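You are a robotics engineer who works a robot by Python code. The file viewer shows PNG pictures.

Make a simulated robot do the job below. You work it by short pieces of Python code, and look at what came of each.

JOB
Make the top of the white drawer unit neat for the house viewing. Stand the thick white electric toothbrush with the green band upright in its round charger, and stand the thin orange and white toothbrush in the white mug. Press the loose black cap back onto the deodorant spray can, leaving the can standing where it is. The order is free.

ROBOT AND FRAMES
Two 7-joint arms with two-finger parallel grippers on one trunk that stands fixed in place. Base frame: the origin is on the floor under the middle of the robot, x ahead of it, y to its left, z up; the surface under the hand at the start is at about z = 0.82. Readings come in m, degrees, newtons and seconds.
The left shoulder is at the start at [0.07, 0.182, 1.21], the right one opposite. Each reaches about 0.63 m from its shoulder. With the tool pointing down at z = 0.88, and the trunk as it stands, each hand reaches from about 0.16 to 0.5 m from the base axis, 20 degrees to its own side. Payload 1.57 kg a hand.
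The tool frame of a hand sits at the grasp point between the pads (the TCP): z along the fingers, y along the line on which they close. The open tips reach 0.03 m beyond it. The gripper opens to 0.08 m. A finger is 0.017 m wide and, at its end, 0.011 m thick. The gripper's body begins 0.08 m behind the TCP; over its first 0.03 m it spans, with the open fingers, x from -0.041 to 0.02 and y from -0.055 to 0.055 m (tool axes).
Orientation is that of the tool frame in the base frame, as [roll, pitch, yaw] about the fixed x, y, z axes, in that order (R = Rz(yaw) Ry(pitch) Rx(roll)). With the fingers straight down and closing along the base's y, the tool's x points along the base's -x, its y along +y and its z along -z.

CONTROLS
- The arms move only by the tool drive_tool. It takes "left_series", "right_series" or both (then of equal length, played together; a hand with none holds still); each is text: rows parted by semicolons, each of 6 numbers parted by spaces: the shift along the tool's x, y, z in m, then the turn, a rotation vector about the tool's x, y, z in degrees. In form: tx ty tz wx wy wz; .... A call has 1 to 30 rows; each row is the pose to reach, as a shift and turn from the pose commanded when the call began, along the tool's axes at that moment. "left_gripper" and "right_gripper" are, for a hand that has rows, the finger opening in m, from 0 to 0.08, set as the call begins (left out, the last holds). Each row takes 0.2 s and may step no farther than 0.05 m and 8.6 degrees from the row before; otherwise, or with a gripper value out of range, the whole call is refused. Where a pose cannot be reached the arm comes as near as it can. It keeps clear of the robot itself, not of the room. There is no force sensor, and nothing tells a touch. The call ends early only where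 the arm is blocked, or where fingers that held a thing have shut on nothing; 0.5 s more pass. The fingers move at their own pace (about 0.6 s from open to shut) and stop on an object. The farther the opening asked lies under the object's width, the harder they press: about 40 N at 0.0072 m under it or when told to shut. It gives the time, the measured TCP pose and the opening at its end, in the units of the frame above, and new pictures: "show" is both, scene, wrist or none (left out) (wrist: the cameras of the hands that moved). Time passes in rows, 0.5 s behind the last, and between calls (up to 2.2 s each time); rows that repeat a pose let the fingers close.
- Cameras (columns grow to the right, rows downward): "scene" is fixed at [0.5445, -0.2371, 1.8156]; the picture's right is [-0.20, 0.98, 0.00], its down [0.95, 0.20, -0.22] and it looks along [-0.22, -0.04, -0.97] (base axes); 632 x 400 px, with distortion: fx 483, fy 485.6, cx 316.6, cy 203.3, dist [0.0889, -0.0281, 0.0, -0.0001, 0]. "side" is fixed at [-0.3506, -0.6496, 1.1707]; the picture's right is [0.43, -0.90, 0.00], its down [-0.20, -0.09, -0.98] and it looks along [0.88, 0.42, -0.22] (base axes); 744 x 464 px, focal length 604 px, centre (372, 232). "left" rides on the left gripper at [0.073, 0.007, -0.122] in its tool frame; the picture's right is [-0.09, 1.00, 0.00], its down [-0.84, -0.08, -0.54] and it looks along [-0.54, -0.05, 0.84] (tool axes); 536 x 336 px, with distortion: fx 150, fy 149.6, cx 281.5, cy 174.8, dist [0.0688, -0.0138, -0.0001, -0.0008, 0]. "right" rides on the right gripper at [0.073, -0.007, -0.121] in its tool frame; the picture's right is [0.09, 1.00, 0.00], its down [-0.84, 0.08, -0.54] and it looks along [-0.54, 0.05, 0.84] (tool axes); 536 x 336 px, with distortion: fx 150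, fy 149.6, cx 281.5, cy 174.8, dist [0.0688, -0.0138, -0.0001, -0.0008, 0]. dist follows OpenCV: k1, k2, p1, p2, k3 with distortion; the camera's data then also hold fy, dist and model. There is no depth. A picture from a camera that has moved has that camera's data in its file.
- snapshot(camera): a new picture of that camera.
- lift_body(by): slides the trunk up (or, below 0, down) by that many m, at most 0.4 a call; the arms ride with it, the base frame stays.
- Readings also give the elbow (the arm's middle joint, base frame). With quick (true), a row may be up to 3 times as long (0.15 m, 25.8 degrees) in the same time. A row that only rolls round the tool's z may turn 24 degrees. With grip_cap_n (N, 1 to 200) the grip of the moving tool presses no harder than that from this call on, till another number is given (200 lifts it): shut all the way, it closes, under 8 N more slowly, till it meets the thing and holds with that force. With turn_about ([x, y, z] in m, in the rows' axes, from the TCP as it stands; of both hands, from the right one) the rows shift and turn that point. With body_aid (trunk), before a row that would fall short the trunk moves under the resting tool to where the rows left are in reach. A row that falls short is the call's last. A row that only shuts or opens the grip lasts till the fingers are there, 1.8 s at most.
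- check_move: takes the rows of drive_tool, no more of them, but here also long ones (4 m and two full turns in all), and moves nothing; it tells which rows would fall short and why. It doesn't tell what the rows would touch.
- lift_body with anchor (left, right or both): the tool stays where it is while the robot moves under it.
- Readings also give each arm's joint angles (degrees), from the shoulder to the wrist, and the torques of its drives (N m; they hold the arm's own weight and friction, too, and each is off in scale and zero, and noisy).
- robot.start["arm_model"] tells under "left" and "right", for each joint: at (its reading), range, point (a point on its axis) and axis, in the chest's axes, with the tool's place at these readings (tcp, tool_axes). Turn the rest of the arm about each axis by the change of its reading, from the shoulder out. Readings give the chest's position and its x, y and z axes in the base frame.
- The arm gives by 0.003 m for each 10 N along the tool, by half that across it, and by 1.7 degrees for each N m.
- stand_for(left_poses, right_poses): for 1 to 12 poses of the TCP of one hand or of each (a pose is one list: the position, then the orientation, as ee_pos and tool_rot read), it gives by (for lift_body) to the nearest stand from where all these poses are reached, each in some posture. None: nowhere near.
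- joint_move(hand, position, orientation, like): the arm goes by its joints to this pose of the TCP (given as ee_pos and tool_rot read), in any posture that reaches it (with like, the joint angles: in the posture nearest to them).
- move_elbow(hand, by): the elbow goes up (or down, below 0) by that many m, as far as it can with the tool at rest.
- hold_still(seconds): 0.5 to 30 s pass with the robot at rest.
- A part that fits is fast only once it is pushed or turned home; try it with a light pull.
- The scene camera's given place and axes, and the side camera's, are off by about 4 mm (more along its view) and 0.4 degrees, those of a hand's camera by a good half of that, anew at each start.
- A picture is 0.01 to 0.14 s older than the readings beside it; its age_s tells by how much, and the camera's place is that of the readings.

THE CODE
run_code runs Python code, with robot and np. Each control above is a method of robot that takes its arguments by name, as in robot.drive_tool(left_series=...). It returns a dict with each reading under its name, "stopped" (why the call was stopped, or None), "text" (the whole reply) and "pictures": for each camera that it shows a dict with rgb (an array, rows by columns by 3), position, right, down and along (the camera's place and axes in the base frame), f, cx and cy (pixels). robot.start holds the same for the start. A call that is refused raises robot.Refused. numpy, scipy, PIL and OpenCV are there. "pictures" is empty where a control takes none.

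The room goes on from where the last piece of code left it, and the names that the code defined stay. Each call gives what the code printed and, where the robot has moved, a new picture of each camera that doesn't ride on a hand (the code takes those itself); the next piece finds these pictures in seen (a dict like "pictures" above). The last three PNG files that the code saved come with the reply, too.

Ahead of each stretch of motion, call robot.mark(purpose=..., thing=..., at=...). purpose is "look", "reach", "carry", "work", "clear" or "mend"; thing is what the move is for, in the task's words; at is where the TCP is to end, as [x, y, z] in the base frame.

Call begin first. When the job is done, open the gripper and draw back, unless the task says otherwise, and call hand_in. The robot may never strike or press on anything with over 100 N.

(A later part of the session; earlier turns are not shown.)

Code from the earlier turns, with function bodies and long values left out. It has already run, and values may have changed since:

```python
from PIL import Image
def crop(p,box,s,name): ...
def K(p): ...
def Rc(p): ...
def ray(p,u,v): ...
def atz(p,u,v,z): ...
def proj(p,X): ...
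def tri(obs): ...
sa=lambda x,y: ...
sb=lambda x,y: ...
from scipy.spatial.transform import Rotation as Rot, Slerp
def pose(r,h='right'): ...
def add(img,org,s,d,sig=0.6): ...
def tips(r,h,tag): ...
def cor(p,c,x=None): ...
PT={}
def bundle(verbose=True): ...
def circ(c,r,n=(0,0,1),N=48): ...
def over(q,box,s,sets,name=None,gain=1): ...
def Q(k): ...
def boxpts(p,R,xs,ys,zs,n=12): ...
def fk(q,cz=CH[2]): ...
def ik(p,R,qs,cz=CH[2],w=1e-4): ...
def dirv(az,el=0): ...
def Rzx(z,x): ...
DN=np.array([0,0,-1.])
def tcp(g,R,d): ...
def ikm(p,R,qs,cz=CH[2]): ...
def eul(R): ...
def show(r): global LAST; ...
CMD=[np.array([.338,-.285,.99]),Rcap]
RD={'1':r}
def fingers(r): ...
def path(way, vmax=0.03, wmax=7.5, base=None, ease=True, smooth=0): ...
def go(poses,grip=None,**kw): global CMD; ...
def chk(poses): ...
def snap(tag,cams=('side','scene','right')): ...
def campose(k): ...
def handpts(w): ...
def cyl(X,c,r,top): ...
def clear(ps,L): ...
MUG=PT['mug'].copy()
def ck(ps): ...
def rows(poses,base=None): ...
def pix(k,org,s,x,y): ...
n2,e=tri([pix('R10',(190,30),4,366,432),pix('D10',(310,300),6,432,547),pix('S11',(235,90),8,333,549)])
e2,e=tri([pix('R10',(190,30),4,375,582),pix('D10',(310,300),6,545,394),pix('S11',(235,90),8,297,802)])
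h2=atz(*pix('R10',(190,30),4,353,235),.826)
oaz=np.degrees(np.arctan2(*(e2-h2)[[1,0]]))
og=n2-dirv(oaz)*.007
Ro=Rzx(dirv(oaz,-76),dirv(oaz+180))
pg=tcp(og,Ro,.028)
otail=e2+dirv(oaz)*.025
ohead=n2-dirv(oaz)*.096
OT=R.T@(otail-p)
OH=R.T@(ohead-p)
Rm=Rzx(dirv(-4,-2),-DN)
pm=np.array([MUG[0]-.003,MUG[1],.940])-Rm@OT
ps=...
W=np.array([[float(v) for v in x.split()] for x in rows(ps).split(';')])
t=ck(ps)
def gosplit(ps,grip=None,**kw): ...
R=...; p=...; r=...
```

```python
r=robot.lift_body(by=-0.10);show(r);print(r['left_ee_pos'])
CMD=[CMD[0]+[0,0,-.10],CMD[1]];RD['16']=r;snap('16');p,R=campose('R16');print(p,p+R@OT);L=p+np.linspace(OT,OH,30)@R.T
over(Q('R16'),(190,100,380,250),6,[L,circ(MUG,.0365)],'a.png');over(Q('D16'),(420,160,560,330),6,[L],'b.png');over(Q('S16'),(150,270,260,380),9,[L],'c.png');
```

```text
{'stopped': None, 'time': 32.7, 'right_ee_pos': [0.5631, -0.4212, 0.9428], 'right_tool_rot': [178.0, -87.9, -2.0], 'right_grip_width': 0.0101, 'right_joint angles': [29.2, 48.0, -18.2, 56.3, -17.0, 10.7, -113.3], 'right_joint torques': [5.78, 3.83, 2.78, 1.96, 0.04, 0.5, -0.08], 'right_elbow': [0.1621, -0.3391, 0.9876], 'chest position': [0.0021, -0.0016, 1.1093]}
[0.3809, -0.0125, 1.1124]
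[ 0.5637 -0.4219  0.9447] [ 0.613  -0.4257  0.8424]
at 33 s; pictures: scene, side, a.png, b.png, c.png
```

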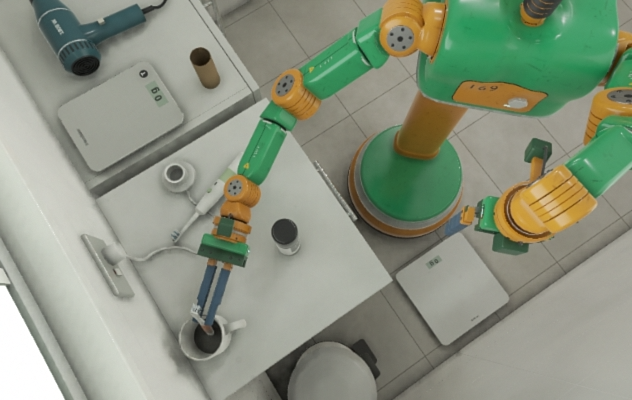

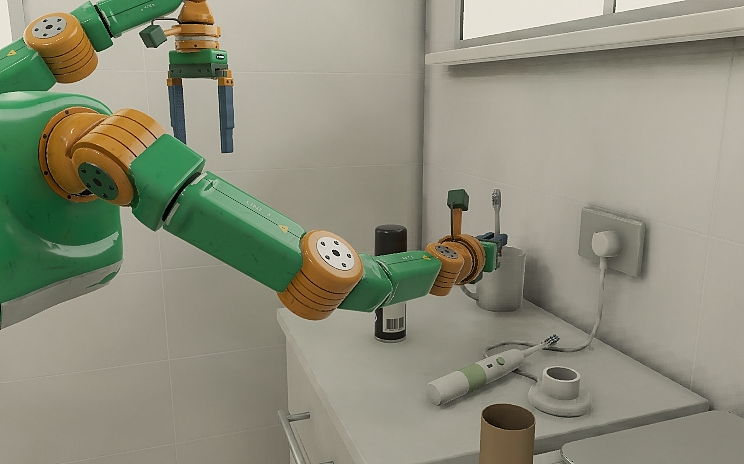

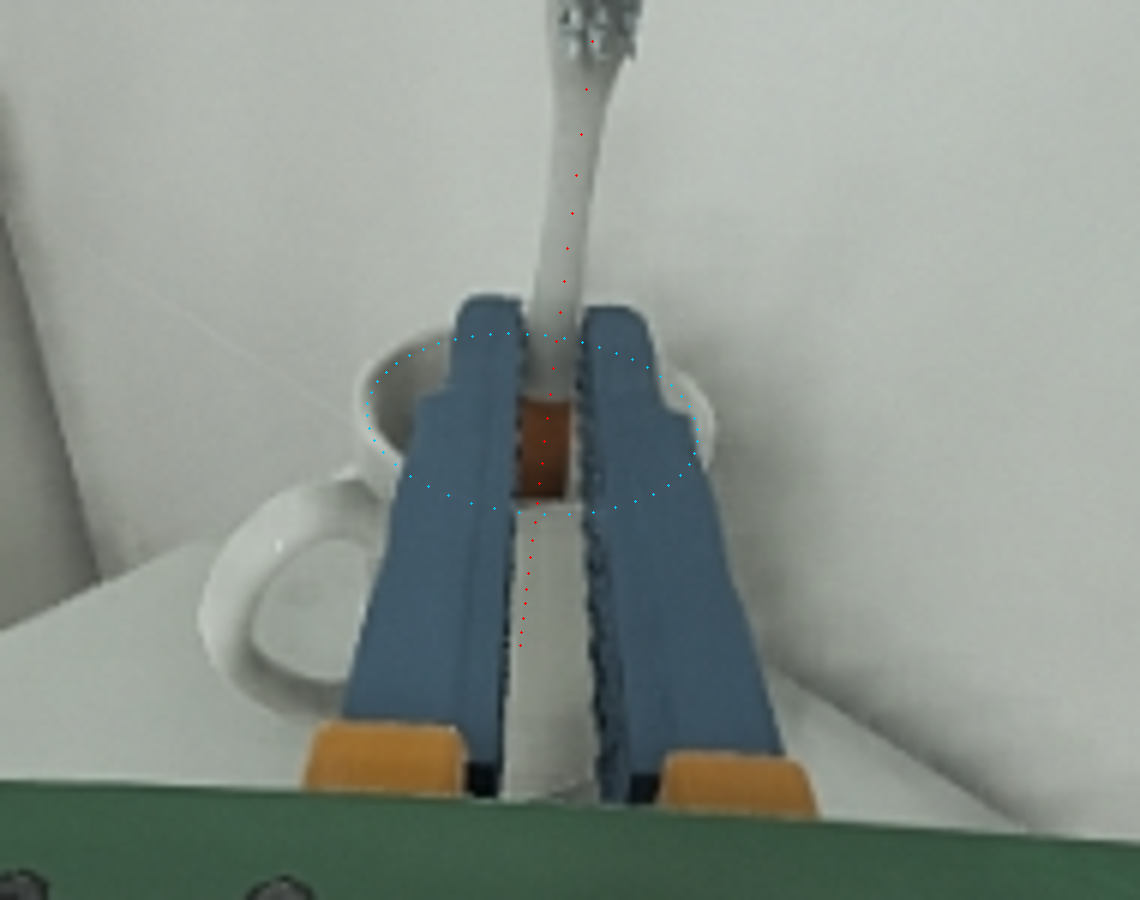

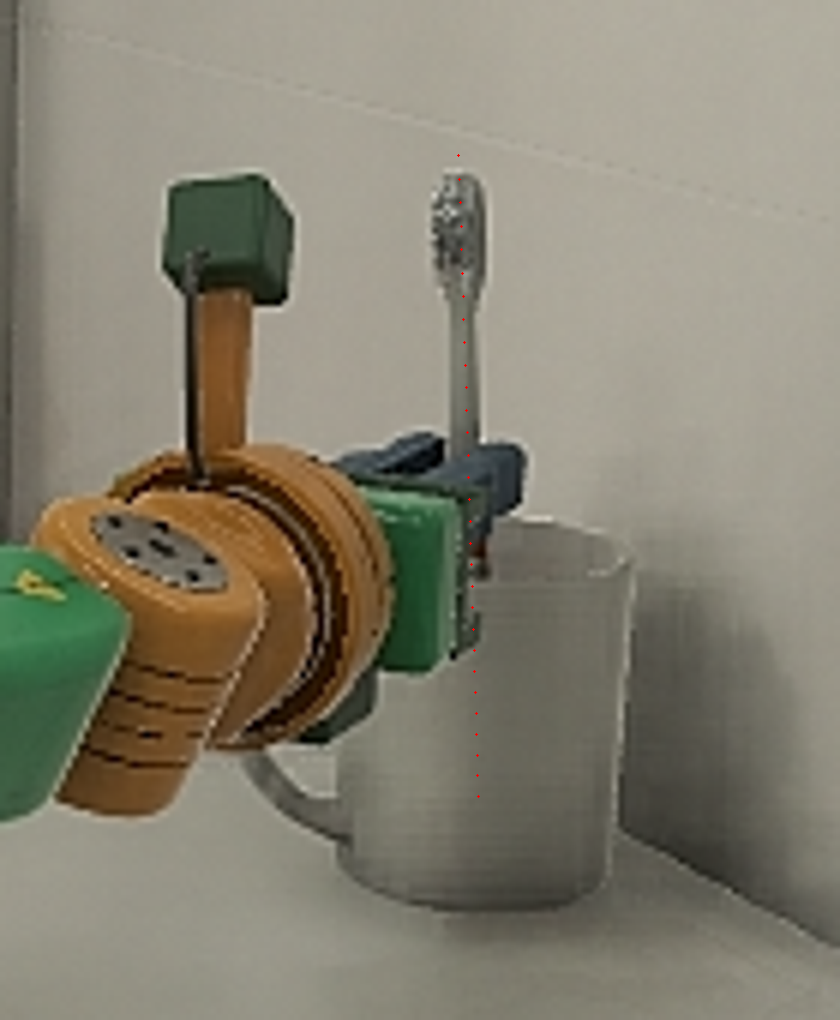

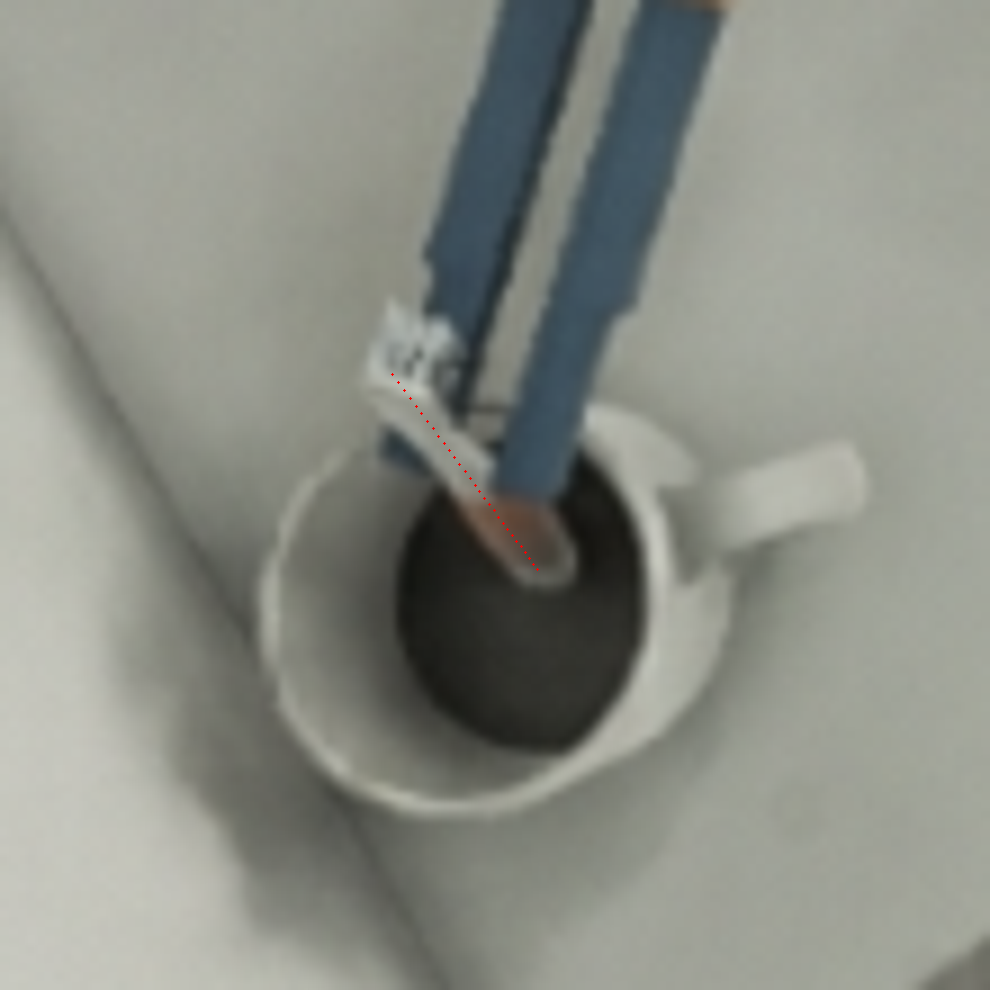

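```python
c0=CMD[0].copy()
r=go([(c0+[-.004,.0003,-.007],Rm),(c0+[-.006,.0005,-.0115],Rm),(c0+[-.007,.0005,-.0135],Rm)]);snap('17',('right',));p,R=campose('R17');print(p,p+R@OT)
if not r['stopped'] and abs(p[2]-.931)<.004:
    robot.mark(purpose='clear',thing='thin orange and white toothbrush',at=[.50,-.418,.94])
    r=go([tuple(CMD)],0.034);RD['18']=r;snap('18')
    over(Q('R18'),(190,30,380,250),5,[],'a.png');over(Q('D18'),(420,160,560,330),6,[],'b.png');over(Q('S18'),(150,270,260,380),9,[],'c.png');
```

```text
{'stopped': None, 'time': 33.6, 'right_ee_pos': [0.5575, -0.4201, 0.9312], 'right_tool_rot': [174.6, -88.2, 1.6], 'right_grip_width': 0.0101, 'right_joint angles': [26.4, 45.4, -13.8, 55.2, -17.6, 13.1, -116.5], 'right_joint torques': [4.63, 3.19, 1.51, 1.39, -0.01, 0.2, 0.01], 'right_elbow': [0.1583, -0.3331, 0.9808], "right joints allow a turn about the tool's z of": [350.0, -80.0], 'chest position': [0.002, -0.0022, 1.1097]}
err mm [ 0.1 -0.3  2.4] deg [-0.18 -0.2   0.2 ]
[ 0.557  -0.4198  0.9308] [ 0.6068 -0.4238  0.8287]
{'stopped': None, 'time': 34.3, 'right_ee_pos': [0.5575, -0.4199, 0.9291], 'right_tool_rot': [176.9, -88.2, -0.7], 'right_grip_width': 0.0337, 'right_joint angles': [26.0, 45.4, -13.5, 55.3, -17.5, 13.3, -116.7], 'right_joint torques': [5.93, 4.59, 2.2, 2.12, 0.1, 0.51, -0.02], 'right_elbow': [0.1592, -0.335, 0.9778], "right joints allow a turn about the tool's z of": [350.0, -80.0], 'chest position': [0.0034, -0.0008, 1.11]}
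err mm [ 0.1 -0.1  0.3] deg [-0.11 -0.2   0.2 ]
at 34 s; pictures: scene, side, a.png, b.png, c.png
```

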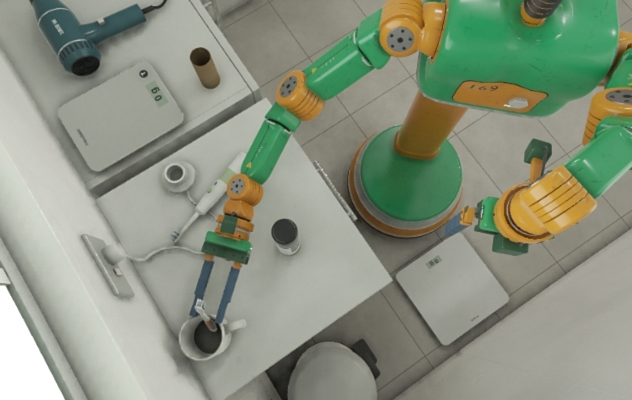

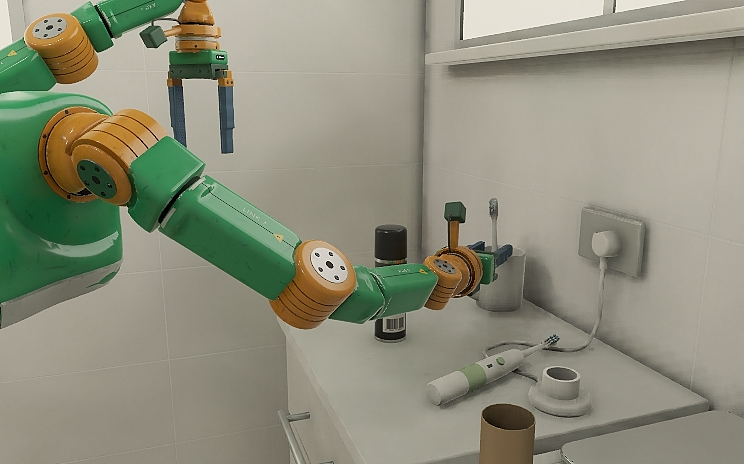

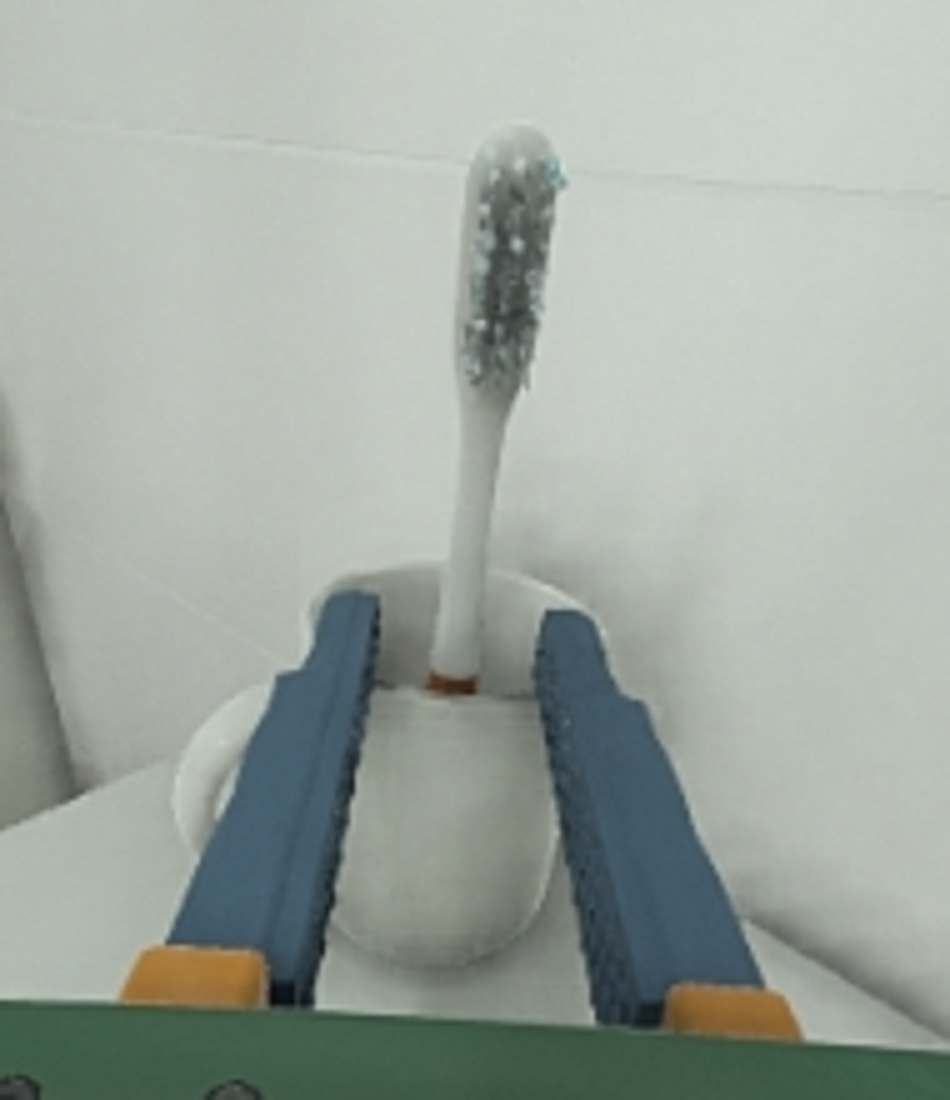

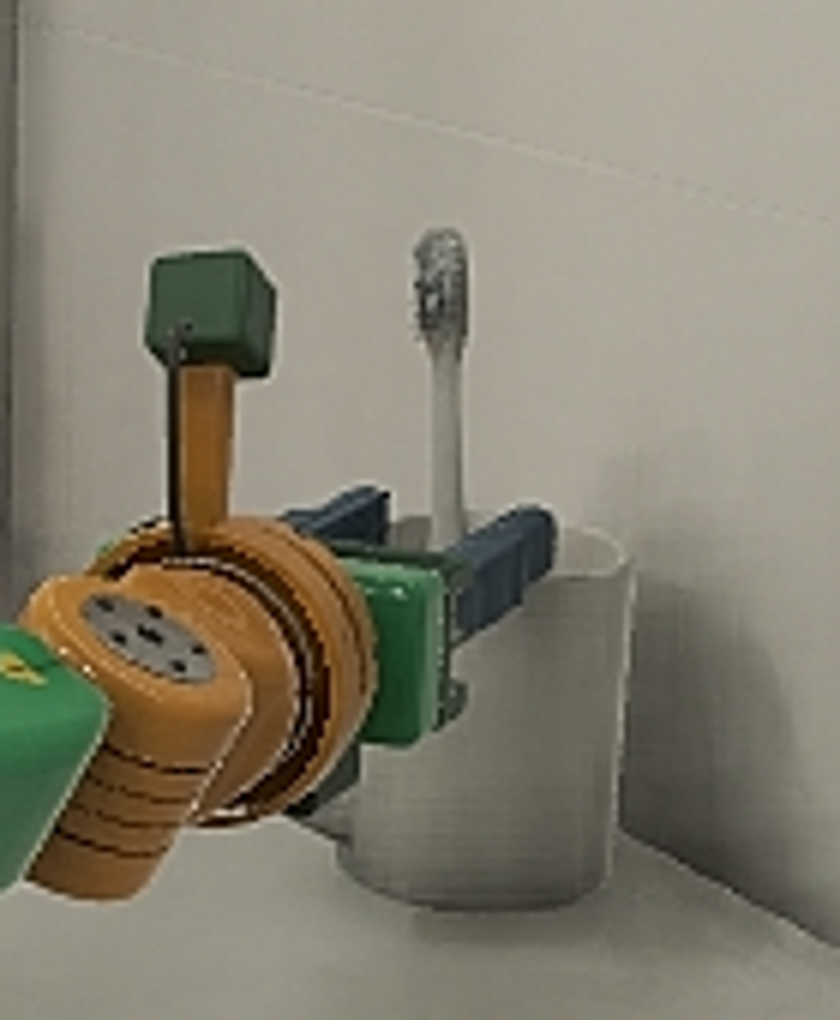

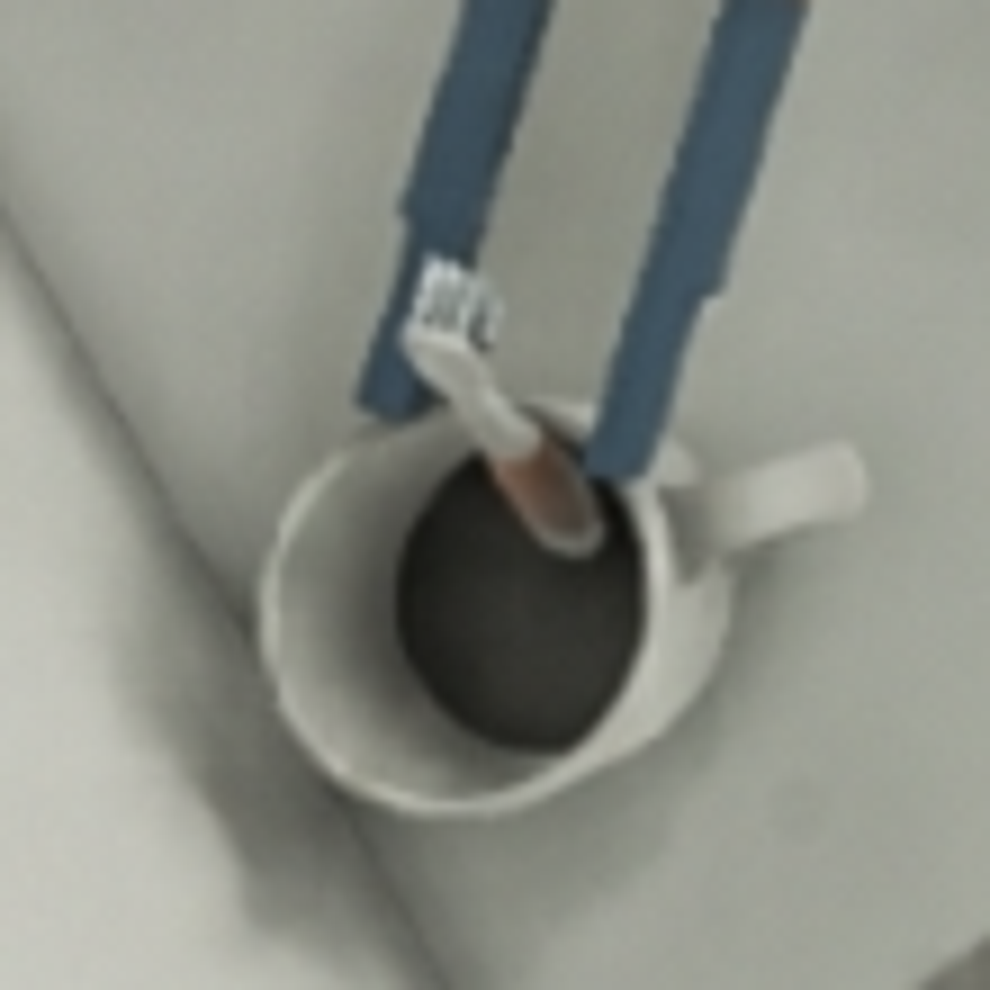

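```python
EB=np.array([.2488,-.4400,.8345]);eaz=-25.6;eel=0
def emodel(B,u,r=.015): return [circ(B+u*s,rr,u,36) for s,rr in((0,r),(.043,r),(.071,r),(.105,r),(.145,.0115))]+[np.array([B+u*s for s in np.linspace(.15,.23,17)])]
es=emodel(EB,dirv(eaz,eel))
over(Q('S'),(160,140,260,255),10,es,'a.png');over(Q('D'),(415,325,575,415),9,es,'b.png');over(Q('R10'),(130,125,260,235),9,es+[circ(PT['chg'],.0165)],'c.png');
```

```text
at 34 s; pictures: a.png, b.png, c.png
```

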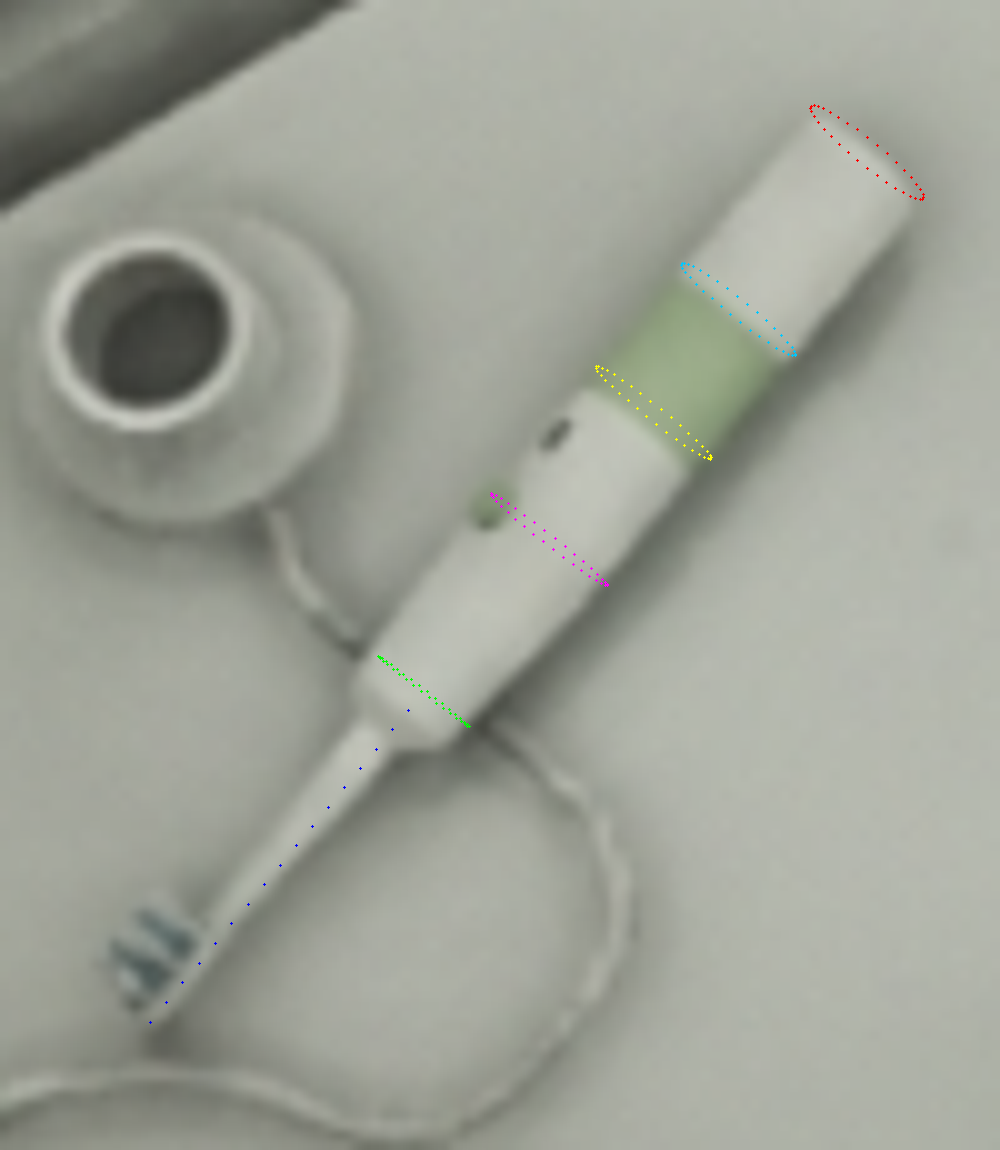

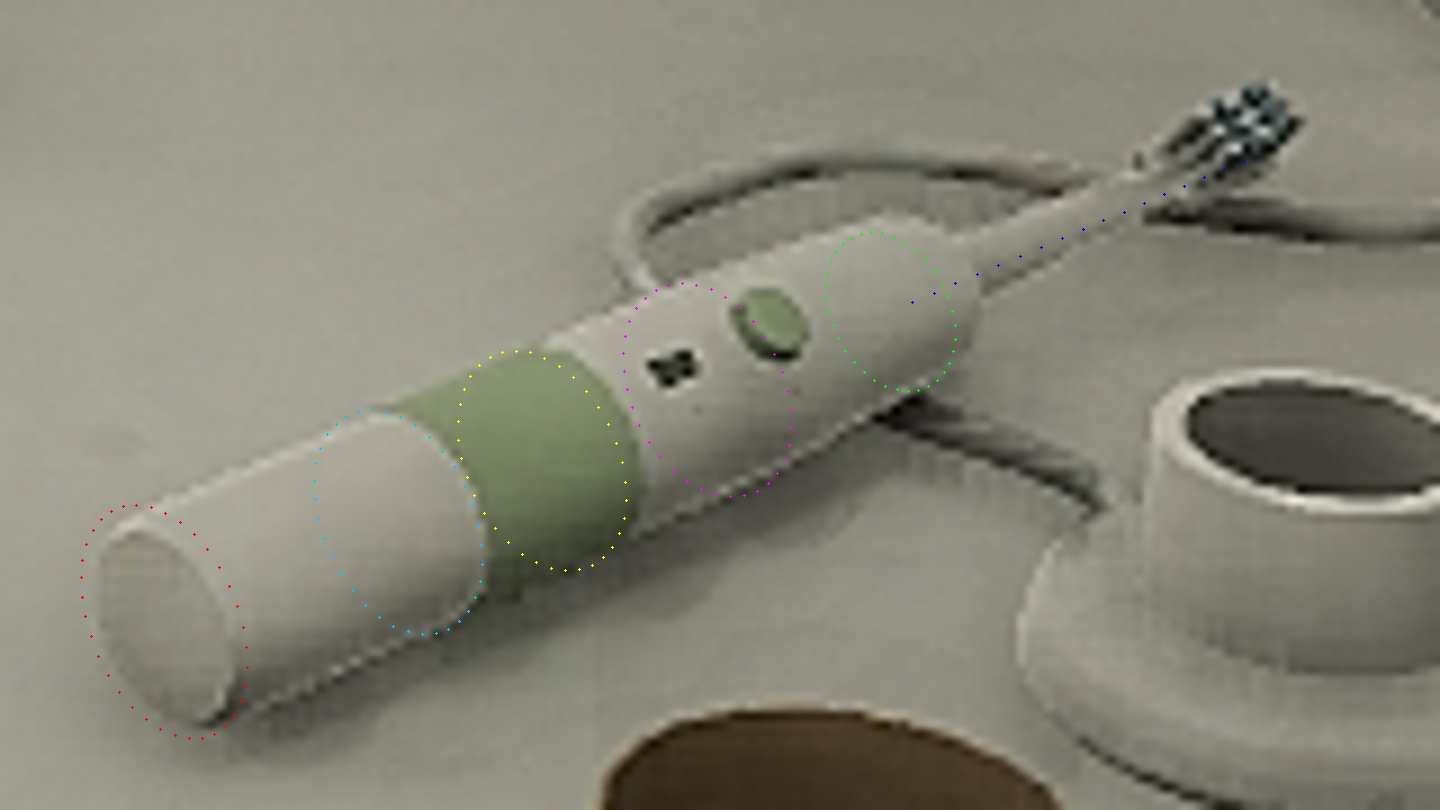

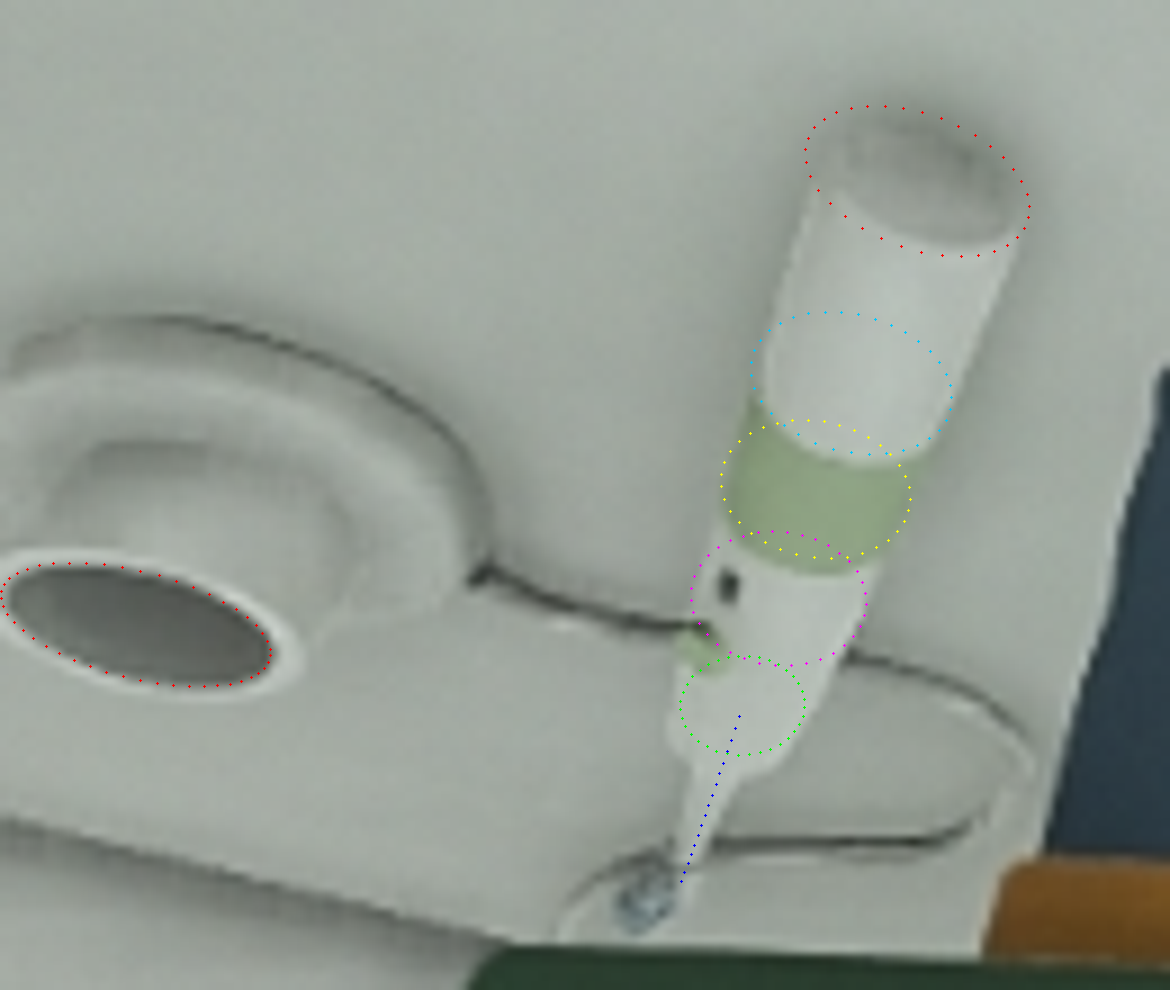

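```python
EB=np.array([.2497,-.4405,.8338]);eaz=-25.9;eel=1.0;eu=dirv(eaz,eel);eg=EB+.066*eu
Re=Rzx(dirv(eaz+180,-87),dirv(eaz));pe=tcp(eg,Re,.0195);print(eg,pe)
c0=CMD[0].copy();CHG=PT['chg'].copy()
pa=[(c0+[-.008,.0005,.003],Rm),(c0+[-.026,.0018,.008],Rzx(dirv(-4,-5),-DN)),(c0+[-.05,.0025,.012],Rzx(dirv(-4,-11),-DN))]
pb=path([([.42,-.445,.94],Rzx(dirv(-12,-48),dirv(-14))),(pe+[0,0,.05],Re)],vmax=.03,wmax=8.2,base=pa[-1],smooth=1.5)
print(len(pb));clear(pa+pb,handpts(.06))
def upright(az,Bt,ut):
    # tool orientation that makes the brush axis ut (tool axes) vertical, with the fingers toward azimuth az
    A=Rzx(ut,[0,0,1.]);B=Rzx([0,0,1.],dirv(az));return B@A.T
Bt=Re.T@(EB-pe);ut=Re.T@eu;print(Bt,ut)
print(ck(pa+pb+[(pe,Re)]))
for az in (-30,-40,-50,-60):
    Ru=upright(az,Bt,ut);pu=CHG-Ru@Bt
    rest=[(pe,Re),(pe+[0,0,.04],Re),((pe+pu)/2+[0,0,.06],Slerp([0,1],Rot.from_matrix([Re,Ru]))(.5).as_matrix()),(pu+[0,0,.02],Ru),(pu+[0,0,-.03],Ru),(pu+[0,0,-.02]-Ru[:,2]*.06,Ru)]
    print(az,len(pa+pb),ck(pa+pb+rest))
    q=np.array(RD['18']['right_joint angles']);out=[]
    for p,R in pa+pb+path(rest,base=pb[-1],ease=False):
        q,e=ik(np.array(p),R,q,1.11);out.append(q.round(0))
    print(np.array(out)[[3,8,14,18,22,26,30,-1]])
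```

```text
[ 0.3091 -0.4693  0.835 ] [ 0.31   -0.4698  0.8544]
12
can mug chg tube plug wall table [0.03  0.007 0.044 0.173 0.073 0.052 0.055] [ 1  0 13 14  6  0 14]
[-0.0658 -0.      0.0241] [ 0.9976 -0.     -0.0698]
every row is in reach
-30 15 every row is in reach
[[   7.   73.  -19.   86.   -2.   -7. -103.]
 [  -1.  107.  -19.   94.   93.  -33. -157.]
 [ -60.  103.   50.   62.  101.  -87. -172.]
 [ -48.   95.   44.   72.   93.  -83. -168.]
 [ -48.   65.   67.  101.   67.  -77. -165.]
 [ -56.   46.   64.  109.   55.  -35. -166.]
 [ -44.   39.   44.   90.   27.    8. -152.]
 [ -53.   26.   48.   99.   14.   13. -143.]]
-40 15 every row is in reach
[[   7.   73.  -19.   86.   -2.   -7. -103.]
 [  -1.  107.  -19.   94.   93.  -33. -157.]
 [ -60.  103.   50.   62.  101.  -87. -172.]
 [ -48.   95.   44.   73.   93.  -83. -167.]
 [ -47.   66.   65.  104.   62.  -78. -158.]
 [ -46.   44.   59.  115.   36.  -47. -153.]
 [ -30.   26.   47.   99.   11.   -9. -152.]
 [ -40.   13.   50.  110.    9.   -4. -152.]]
-50 15 every row is in reach
[[   7.   73.  -19.   86.   -2.   -7. -103.]
 [  -1.  107.  -19.   94.   93.  -33. -157.]
 [ -60.  103.   50.   62.  101.  -87. -172.]
 [ -48.   95.   44.   74.   92.  -83. -165.]
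 [ -46.   68.   62.  106.   58.  -81. -151.]
 [ -42.   46.   53.  119.   22.  -57. -139.]
 [ -20.   19.   45.  104.  -16.  -21. -136.]
 [ -28.    5.   47.  117.  -20.  -17. -137.]]
-60 15 every row is in reach
[[   7.   73.  -19.   86.   -2.   -7. -103.]
 [  -1.  107.  -19.   94.   93.  -33. -157.]
 [ -60.  103.   50.   62.  101.  -87. -172.]
 [ -48.   97.   42.   72.   94.  -83. -165.]
 [ -43.   72.   58.  105.   57.  -85. -146.]
 [ -44.   55.   50.  121.   20.  -70. -127.]
 [ -28.   37.   30.  111.  -34.  -52. -103.]
 [ -34.   23.   24.  118.  -52.  -51.  -96.]]
at 34 s; pictures: scene, side
```

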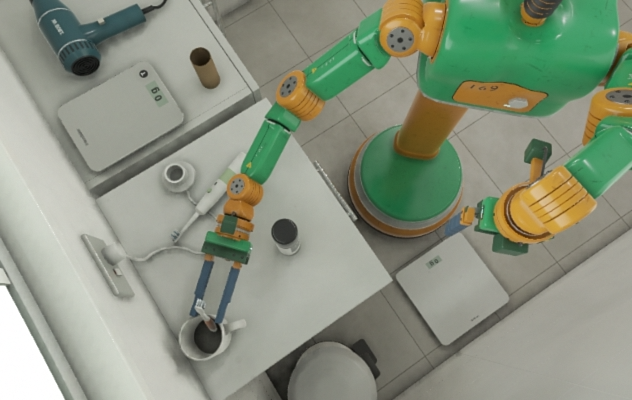

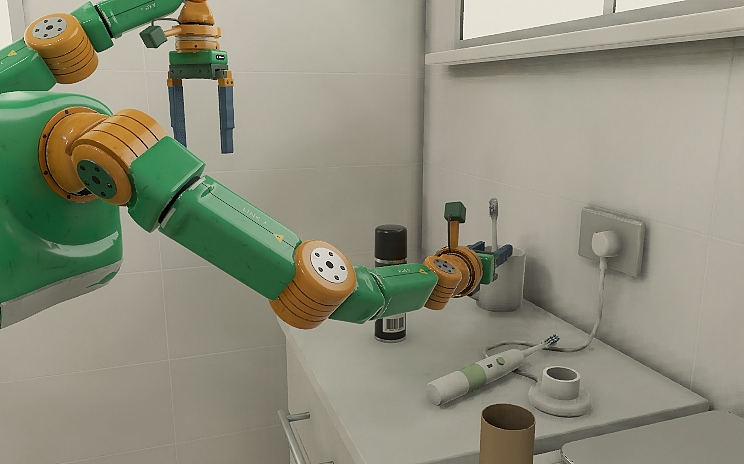

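```python
def sim(ps,q,cz=1.11):
    out=[]
    for p,R in ps:
        q,e=ik(np.array(p),R,q,cz);out.append(np.concatenate([q.round(0),[round(e*1000,1)],fk(q,cz)[2][3].round(2)]))
    return np.array(out)
np.set_printoptions(linewidth=160)
tip0=c0+Rm[:,2]*.03
def tp(d,R): return (tip0+d-R[:,2]*.03,R)
pa2=[tp([-.007,.0005,.001],Rzx(dirv(-4,-6),-DN)),tp([-.022,.0015,.002],Rzx(dirv(-4,-13),-DN)),tp([-.045,.002,.002],Rzx(dirv(-4,-21),-DN))]
pb2=path([([.42,-.44,.94],Rzx(dirv(-10,-52),dirv(-12))),(pe+[0,0,.05],Re)],vmax=.03,wmax=8.2,base=pa2[-1],smooth=1.5)
clear(pa2+pb2,handpts(.06))
for az in (-30,-50):
    Ru=upright(az,Bt,ut);pu=CHG-Ru@Bt
    rest=[(pe,Re),(pe+[0,0,.04],Re),((pe+pu)/2+[0,0,.06],Slerp([0,1],Rot.from_matrix([Re,Ru]))(.5).as_matrix()),(pu+[0,0,.02],Ru),(pu+[0,0,-.03],Ru),(pu+[0,0,-.02]-Ru[:,2]*.06,Ru)]
    print(az,len(pa2+pb2),ck(pa2+pb2+rest))
    print(sim(pa2+pb2+path(rest,base=pb2[-1],ease=False),np.array(RD['18']['right_joint angles']))[::2])
```

```text
can mug chg tube plug wall table [0.03  0.005 0.044 0.173 0.075 0.051 0.055] [ 1  0 12 13  5  0 13]
-30 14 every row is in reach
[[  26.     53.    -23.     62.    -14.      6.   -110.      0.      0.15   -0.35    0.99]
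 [  53.     79.    -70.     83.     25.     -8.   -117.      0.      0.13   -0.39    1.08]
 [  64.     85.    -78.     89.     60.    -19.   -147.      0.      0.11   -0.4     1.1 ]
 [  69.     90.    -74.     93.     78.    -42.   -160.      0.      0.09   -0.4     1.11]
 [  72.     90.    -71.     89.     84.    -63.   -164.      0.      0.09   -0.4     1.11]
 [  75.     86.    -71.     79.     87.    -81.   -167.      0.      0.11   -0.4     1.11]
 [  79.     80.    -74.     65.     87.    -94.   -170.      0.      0.13   -0.39    1.1 ]
 [  77.     79.    -80.     61.     90.    -89.   -172.      0.      0.13   -0.39    1.1 ]
 [  80.     79.    -79.     62.     88.    -93.   -172.      0.      0.13   -0.39    1.1 ]
 [  80.     93.    -79.     82.     87.    -81.   -165.      0.      0.08   -0.4     1.11]
 [  77.    106.    -79.     96.     84.    -64.   -161.      0.      0.03   -0.4     1.12]
 [  72.    117.    -81.    106.     79.    -43.   -155.      0.     -0.     -0.39    1.14]
 [  84.    123.    -99.    110.     57.    -25.   -142.      0.     -0.03   -0.38    1.12]
 [ 109.    131.   -119.    107.     32.    -14.   -136.      0.     -0.05   -0.36    1.06]
 [ 131.    140.   -130.     96.     18.      1.   -140.      0.     -0.04   -0.34    1.  ]
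 [ 139.    142.   -140.     84.     24.     13.   -152.      0.     -0.02   -0.33    0.97]
 [ 120.    147.   -137.     98.     51.     19.   -172.      1.7    -0.07   -0.31    1.01]]
-50 14 every row is in reach
[[  26.     53.    -23.     62.    -14.      6.   -110.      0.      0.15   -0.35    0.99]
 [  53.     79.    -70.     83.     25.     -8.   -117.      0.      0.13   -0.39    1.08]
 [  64.     85.    -78.     89.     60.    -19.   -147.      0.      0.11   -0.4     1.1 ]
 [  69.     90.    -74.     93.     78.    -42.   -160.      0.      0.09   -0.4     1.11]
 [  72.     90.    -71.     89.     84.    -63.   -164.      0.      0.09   -0.4     1.11]
 [  75.     86.    -71.     79.     87.    -81.   -167.      0.      0.11   -0.4     1.11]
 [  79.     80.    -74.     65.     87.    -94.   -170.      0.      0.13   -0.39    1.1 ]
 [  76.     79.    -80.     61.     90.    -89.   -172.      0.      0.13   -0.39    1.1 ]
 [  80.     79.    -79.     62.     88.    -93.   -172.      0.      0.13   -0.39    1.1 ]
 [  81.     93.    -79.     84.     84.    -82.   -160.      0.      0.08   -0.4     1.11]
 [  80.    104.    -81.    100.     75.    -69.   -148.      0.      0.04   -0.4     1.12]
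 [  82.    112.    -86.    112.     60.    -58.   -134.      0.      0.01   -0.39    1.12]
 [  88.    118.   -101.    119.     32.    -48.   -113.      0.     -0.01   -0.39    1.11]
 [ 103.    121.   -123.    118.     -3.    -47.    -91.      0.     -0.02   -0.38    1.08]
 [  87.    108.   -130.    111.    -33.    -62.    -48.      0.      0.02   -0.4     1.1 ]
 [  64.     90.   -128.     98.    -34.    -77.    -26.      0.      0.08   -0.4     1.09]
 [  59.     96.   -127.    117.    -38.    -89.    -31.      0.      0.06   -0.4     1.1 ]]
at 34 s; pictures: scene, side
```

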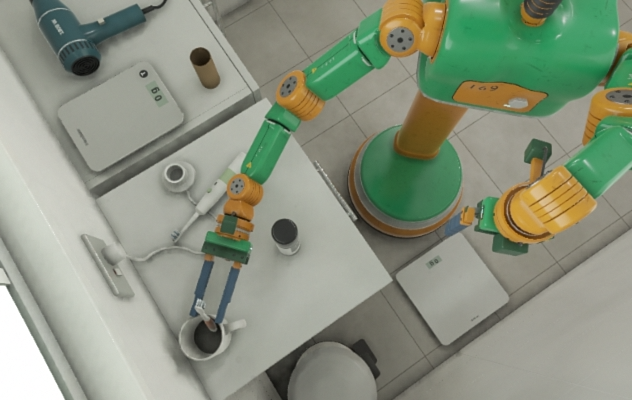

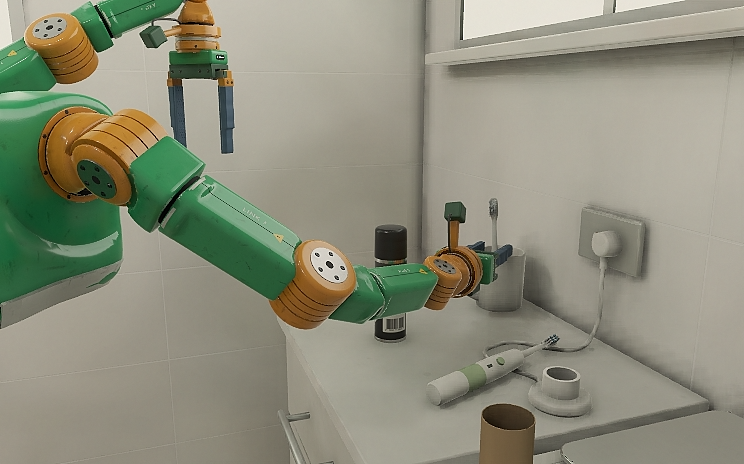

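```python
pa2=[tp([-.007,.0005,.002],Rzx(dirv(-2,-6),-DN)),tp([-.022,.001,.003],Rzx(dirv(1,-13),-DN)),tp([-.045,.001,.003],Rzx(dirv(4,-20.5),-DN))]
pb2=path([([.42,-.445,.94],Rzx(dirv(4,-52),dirv(-8))),(pe+[0,0,.045],Re)],vmax=.03,wmax=8.2,base=pa2[-1],smooth=1.5)
clear(pa2+pb2,handpts(.06))
for az in (-25,-35,-55):
    Ru=upright(az,Bt,ut);pu=CHG-Ru@Bt
    rest=[(pe,Re),(pe+[0,0,.04],Re),((pe+pu)/2+[0,0,.06],Slerp([0,1],Rot.from_matrix([Re,Ru]))(.5).as_matrix()),(pu+[0,0,.02],Ru),(pu+[0,0,-.03],Ru),(pu+[0,0,-.02]-Ru[:,2]*.06,Ru)]
    print(az,len(pa2+pb2),ck(pa2+pb2+rest))
    print(sim(pa2+pb2+path(rest,base=pb2[-1],ease=False),np.array(RD['18']['right_joint angles']))[(0 if az==-25 else 16)::2])
```

```text
can mug chg tube plug wall table [0.038 0.006 0.042 0.173 0.074 0.05  0.05 ] [ 0  0 13 14  5  0 14]
-25 15 every row is in reach
[[  28.     54.    -24.     59.    -15.     11.   -108.      0.      0.15   -0.35    1.  ]
 [  50.     77.    -66.     72.    -26.     11.    -71.      0.      0.13   -0.39    1.07]
 [  67.     84.    -82.     78.    -60.     16.    -30.      0.      0.11   -0.4     1.09]
 [  73.     89.    -80.     82.    -78.     36.     -6.      0.      0.1    -0.4     1.11]
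 [  76.     89.    -76.     81.    -83.     57.      2.      0.      0.1    -0.4     1.11]
 [  79.     87.    -75.     76.    -87.     74.      7.      0.      0.11   -0.4     1.11]
 [  80.     82.    -76.     68.    -91.     88.      9.      0.      0.12   -0.4     1.11]
 [  80.     79.    -77.     62.    -93.     95.      8.      0.      0.13   -0.39    1.1 ]
 [  75.     78.    -80.     61.    -90.     88.      8.      0.      0.14   -0.39    1.1 ]
 [  79.     87.    -77.     73.    -92.     87.     12.      0.      0.1    -0.4     1.11]
 [  80.    101.    -79.     89.    -93.     72.     15.      0.      0.05   -0.4     1.12]
 [  82.    112.    -85.    100.    -96.     55.     16.      0.      0.01   -0.39    1.12]
 [  87.    121.    -94.    106.   -103.     35.     17.      0.     -0.02   -0.38    1.11]
 [  97.    127.   -110.    105.   -115.     15.     19.      0.     -0.04   -0.37    1.09]
 [ 110.    130.   -125.     97.   -120.     -5.     14.      0.     -0.04   -0.36    1.06]
 [ 124.    131.   -140.     84.   -133.    -21.     20.      0.     -0.03   -0.36    1.02]
 [ 124.    138.   -140.     85.   -143.    -24.     25.      0.     -0.05   -0.34    1.01]]
-35 15 every row is in reach
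[[  75.     78.    -80.     61.    -90.     88.      8.      0.      0.14   -0.39    1.1 ]
 [  79.     87.    -77.     74.    -93.     87.     13.      0.      0.1    -0.4     1.11]
 [  80.    100.    -79.     91.    -96.     73.     20.      0.      0.05   -0.4     1.12]
 [  81.    112.    -84.    103.   -103.     57.     26.      0.      0.01   -0.39    1.12]
 [  86.    120.    -94.    111.   -119.     40.     36.      0.     -0.02   -0.38    1.11]
 [ 106.    128.   -114.    112.   -145.     29.     46.      0.     -0.04   -0.37    1.07]
 [ 134.    143.   -126.    107.   -150.     19.     26.      0.     -0.04   -0.33    0.99]
 [ 142.    147.   -134.     94.   -164.      1.     32.      2.1    -0.02   -0.31    0.96]
 [ 126.    142.   -143.     98.    -91.    -20.    -30.      0.     -0.05   -0.33    1.  ]]
-55 15 right hand would fall short: row 19, 20, 21 (row 19: joint 5 at its end (1 is at the shoulder); short by 0.022 m and 25.0 degrees; another posture of the arm reaches the 
[[  75.     78.    -80.     61.    -90.     88.      8.      0.      0.14   -0.39    1.1 ]
 [  79.     87.    -77.     75.    -94.     87.     16.      0.      0.1    -0.4     1.11]
 [  79.     99.    -78.     94.   -101.     76.     29.      0.      0.06   -0.4     1.12]
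 [  80.    108.    -82.    108.   -114.     65.     43.      0.      0.03   -0.4     1.12]
 [  82.    114.    -91.    117.   -137.     56.     62.      0.      0.     -0.39    1.12]
 [ 138.    131.   -130.    121.   -164.     61.     49.      0.3    -0.01   -0.36    1.  ]
 [ 152.    147.   -128.    115.   -164.     46.     29.     29.6     0.     -0.32    0.95]
 [ 151.    147.   -130.    102.   -164.     26.     29.     53.6    -0.     -0.32    0.95]
 [ 141.    147.   -130.    107.   -164.     26.     37.     69.5    -0.03   -0.32    0.96]]
at 34 s; pictures: scene, side
```

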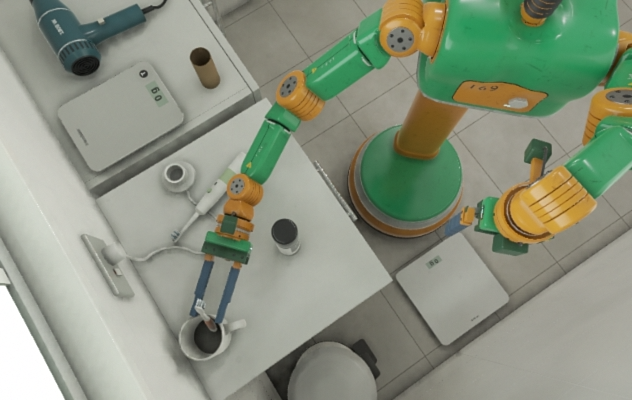

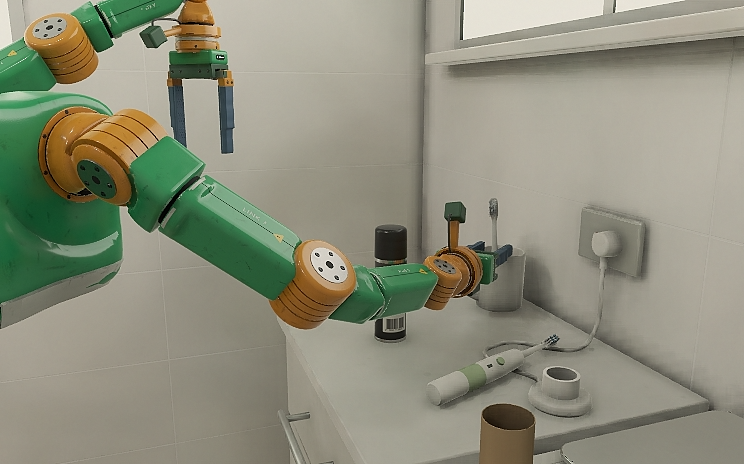

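```python
robot.mark(purpose='clear',thing='thin orange and white toothbrush',at=[float(v) for v in pa2[-1][0]])
r=go(pa2,0.055)
if not r['stopped']:
    robot.mark(purpose='reach',thing='thick white electric toothbrush',at=[float(v) for v in pe])
    r=go(pb2);RD['19']=r;snap('19');es=emodel(EB,eu,.0147)
    over(Q('R19'),(120,0,440,240),4,es+[circ(CHG,.0165)],'a.png');over(Q('D19'),(400,180,600,430),5,[fingers(r)],'b.png')
```

```text
{'stopped': None, 'time': 35.9, 'right_ee_pos': [0.5127, -0.4211, 0.9403], 'right_tool_rot': [-179.5, -69.4, 3.9], 'right_grip_width': 0.0551, 'right_joint angles': [53.0, 78.6, -69.9, 73.6, -20.5, 10.0, -75.0], 'right_joint torques': [5.11, 3.4, 3.46, -0.27, 0.05, -0.11, -0.03], 'right_elbow': [0.1258, -0.3905, 1.0795], "right joints allow a turn about the tool's z of": [310.0, -130.0], 'chest position': [0.0033, -0.0012, 1.11]}
err mm [-1.5  1.8 -0.9] deg [0.17 0.11 0.37]
{'stopped': None, 'time': 39.5, 'right_ee_pos': [0.3094, -0.4701, 0.9028], 'right_tool_rot': [179.9, 3.0, -25.9], 'right_grip_width': 0.0551, 'right_joint angles': [99.6, 80.1, -101.2, 63.4, -87.3, 92.0, 9.0], 'right_joint torques': [3.58, -1.55, 2.54, -0.34, 0.01, 0.04, -0.06], 'right_elbow': [0.1279, -0.3935, 1.1198], "right joints allow a turn about the tool's z of": [160.0, -180.0], 'chest position': [0.0025, -0.002, 1.1107]}
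err mm [-0.6 -0.3  3.4] deg [-0.09  0.04  0.01]
at 39 s; pictures: scene, side, a.png, b.png
```

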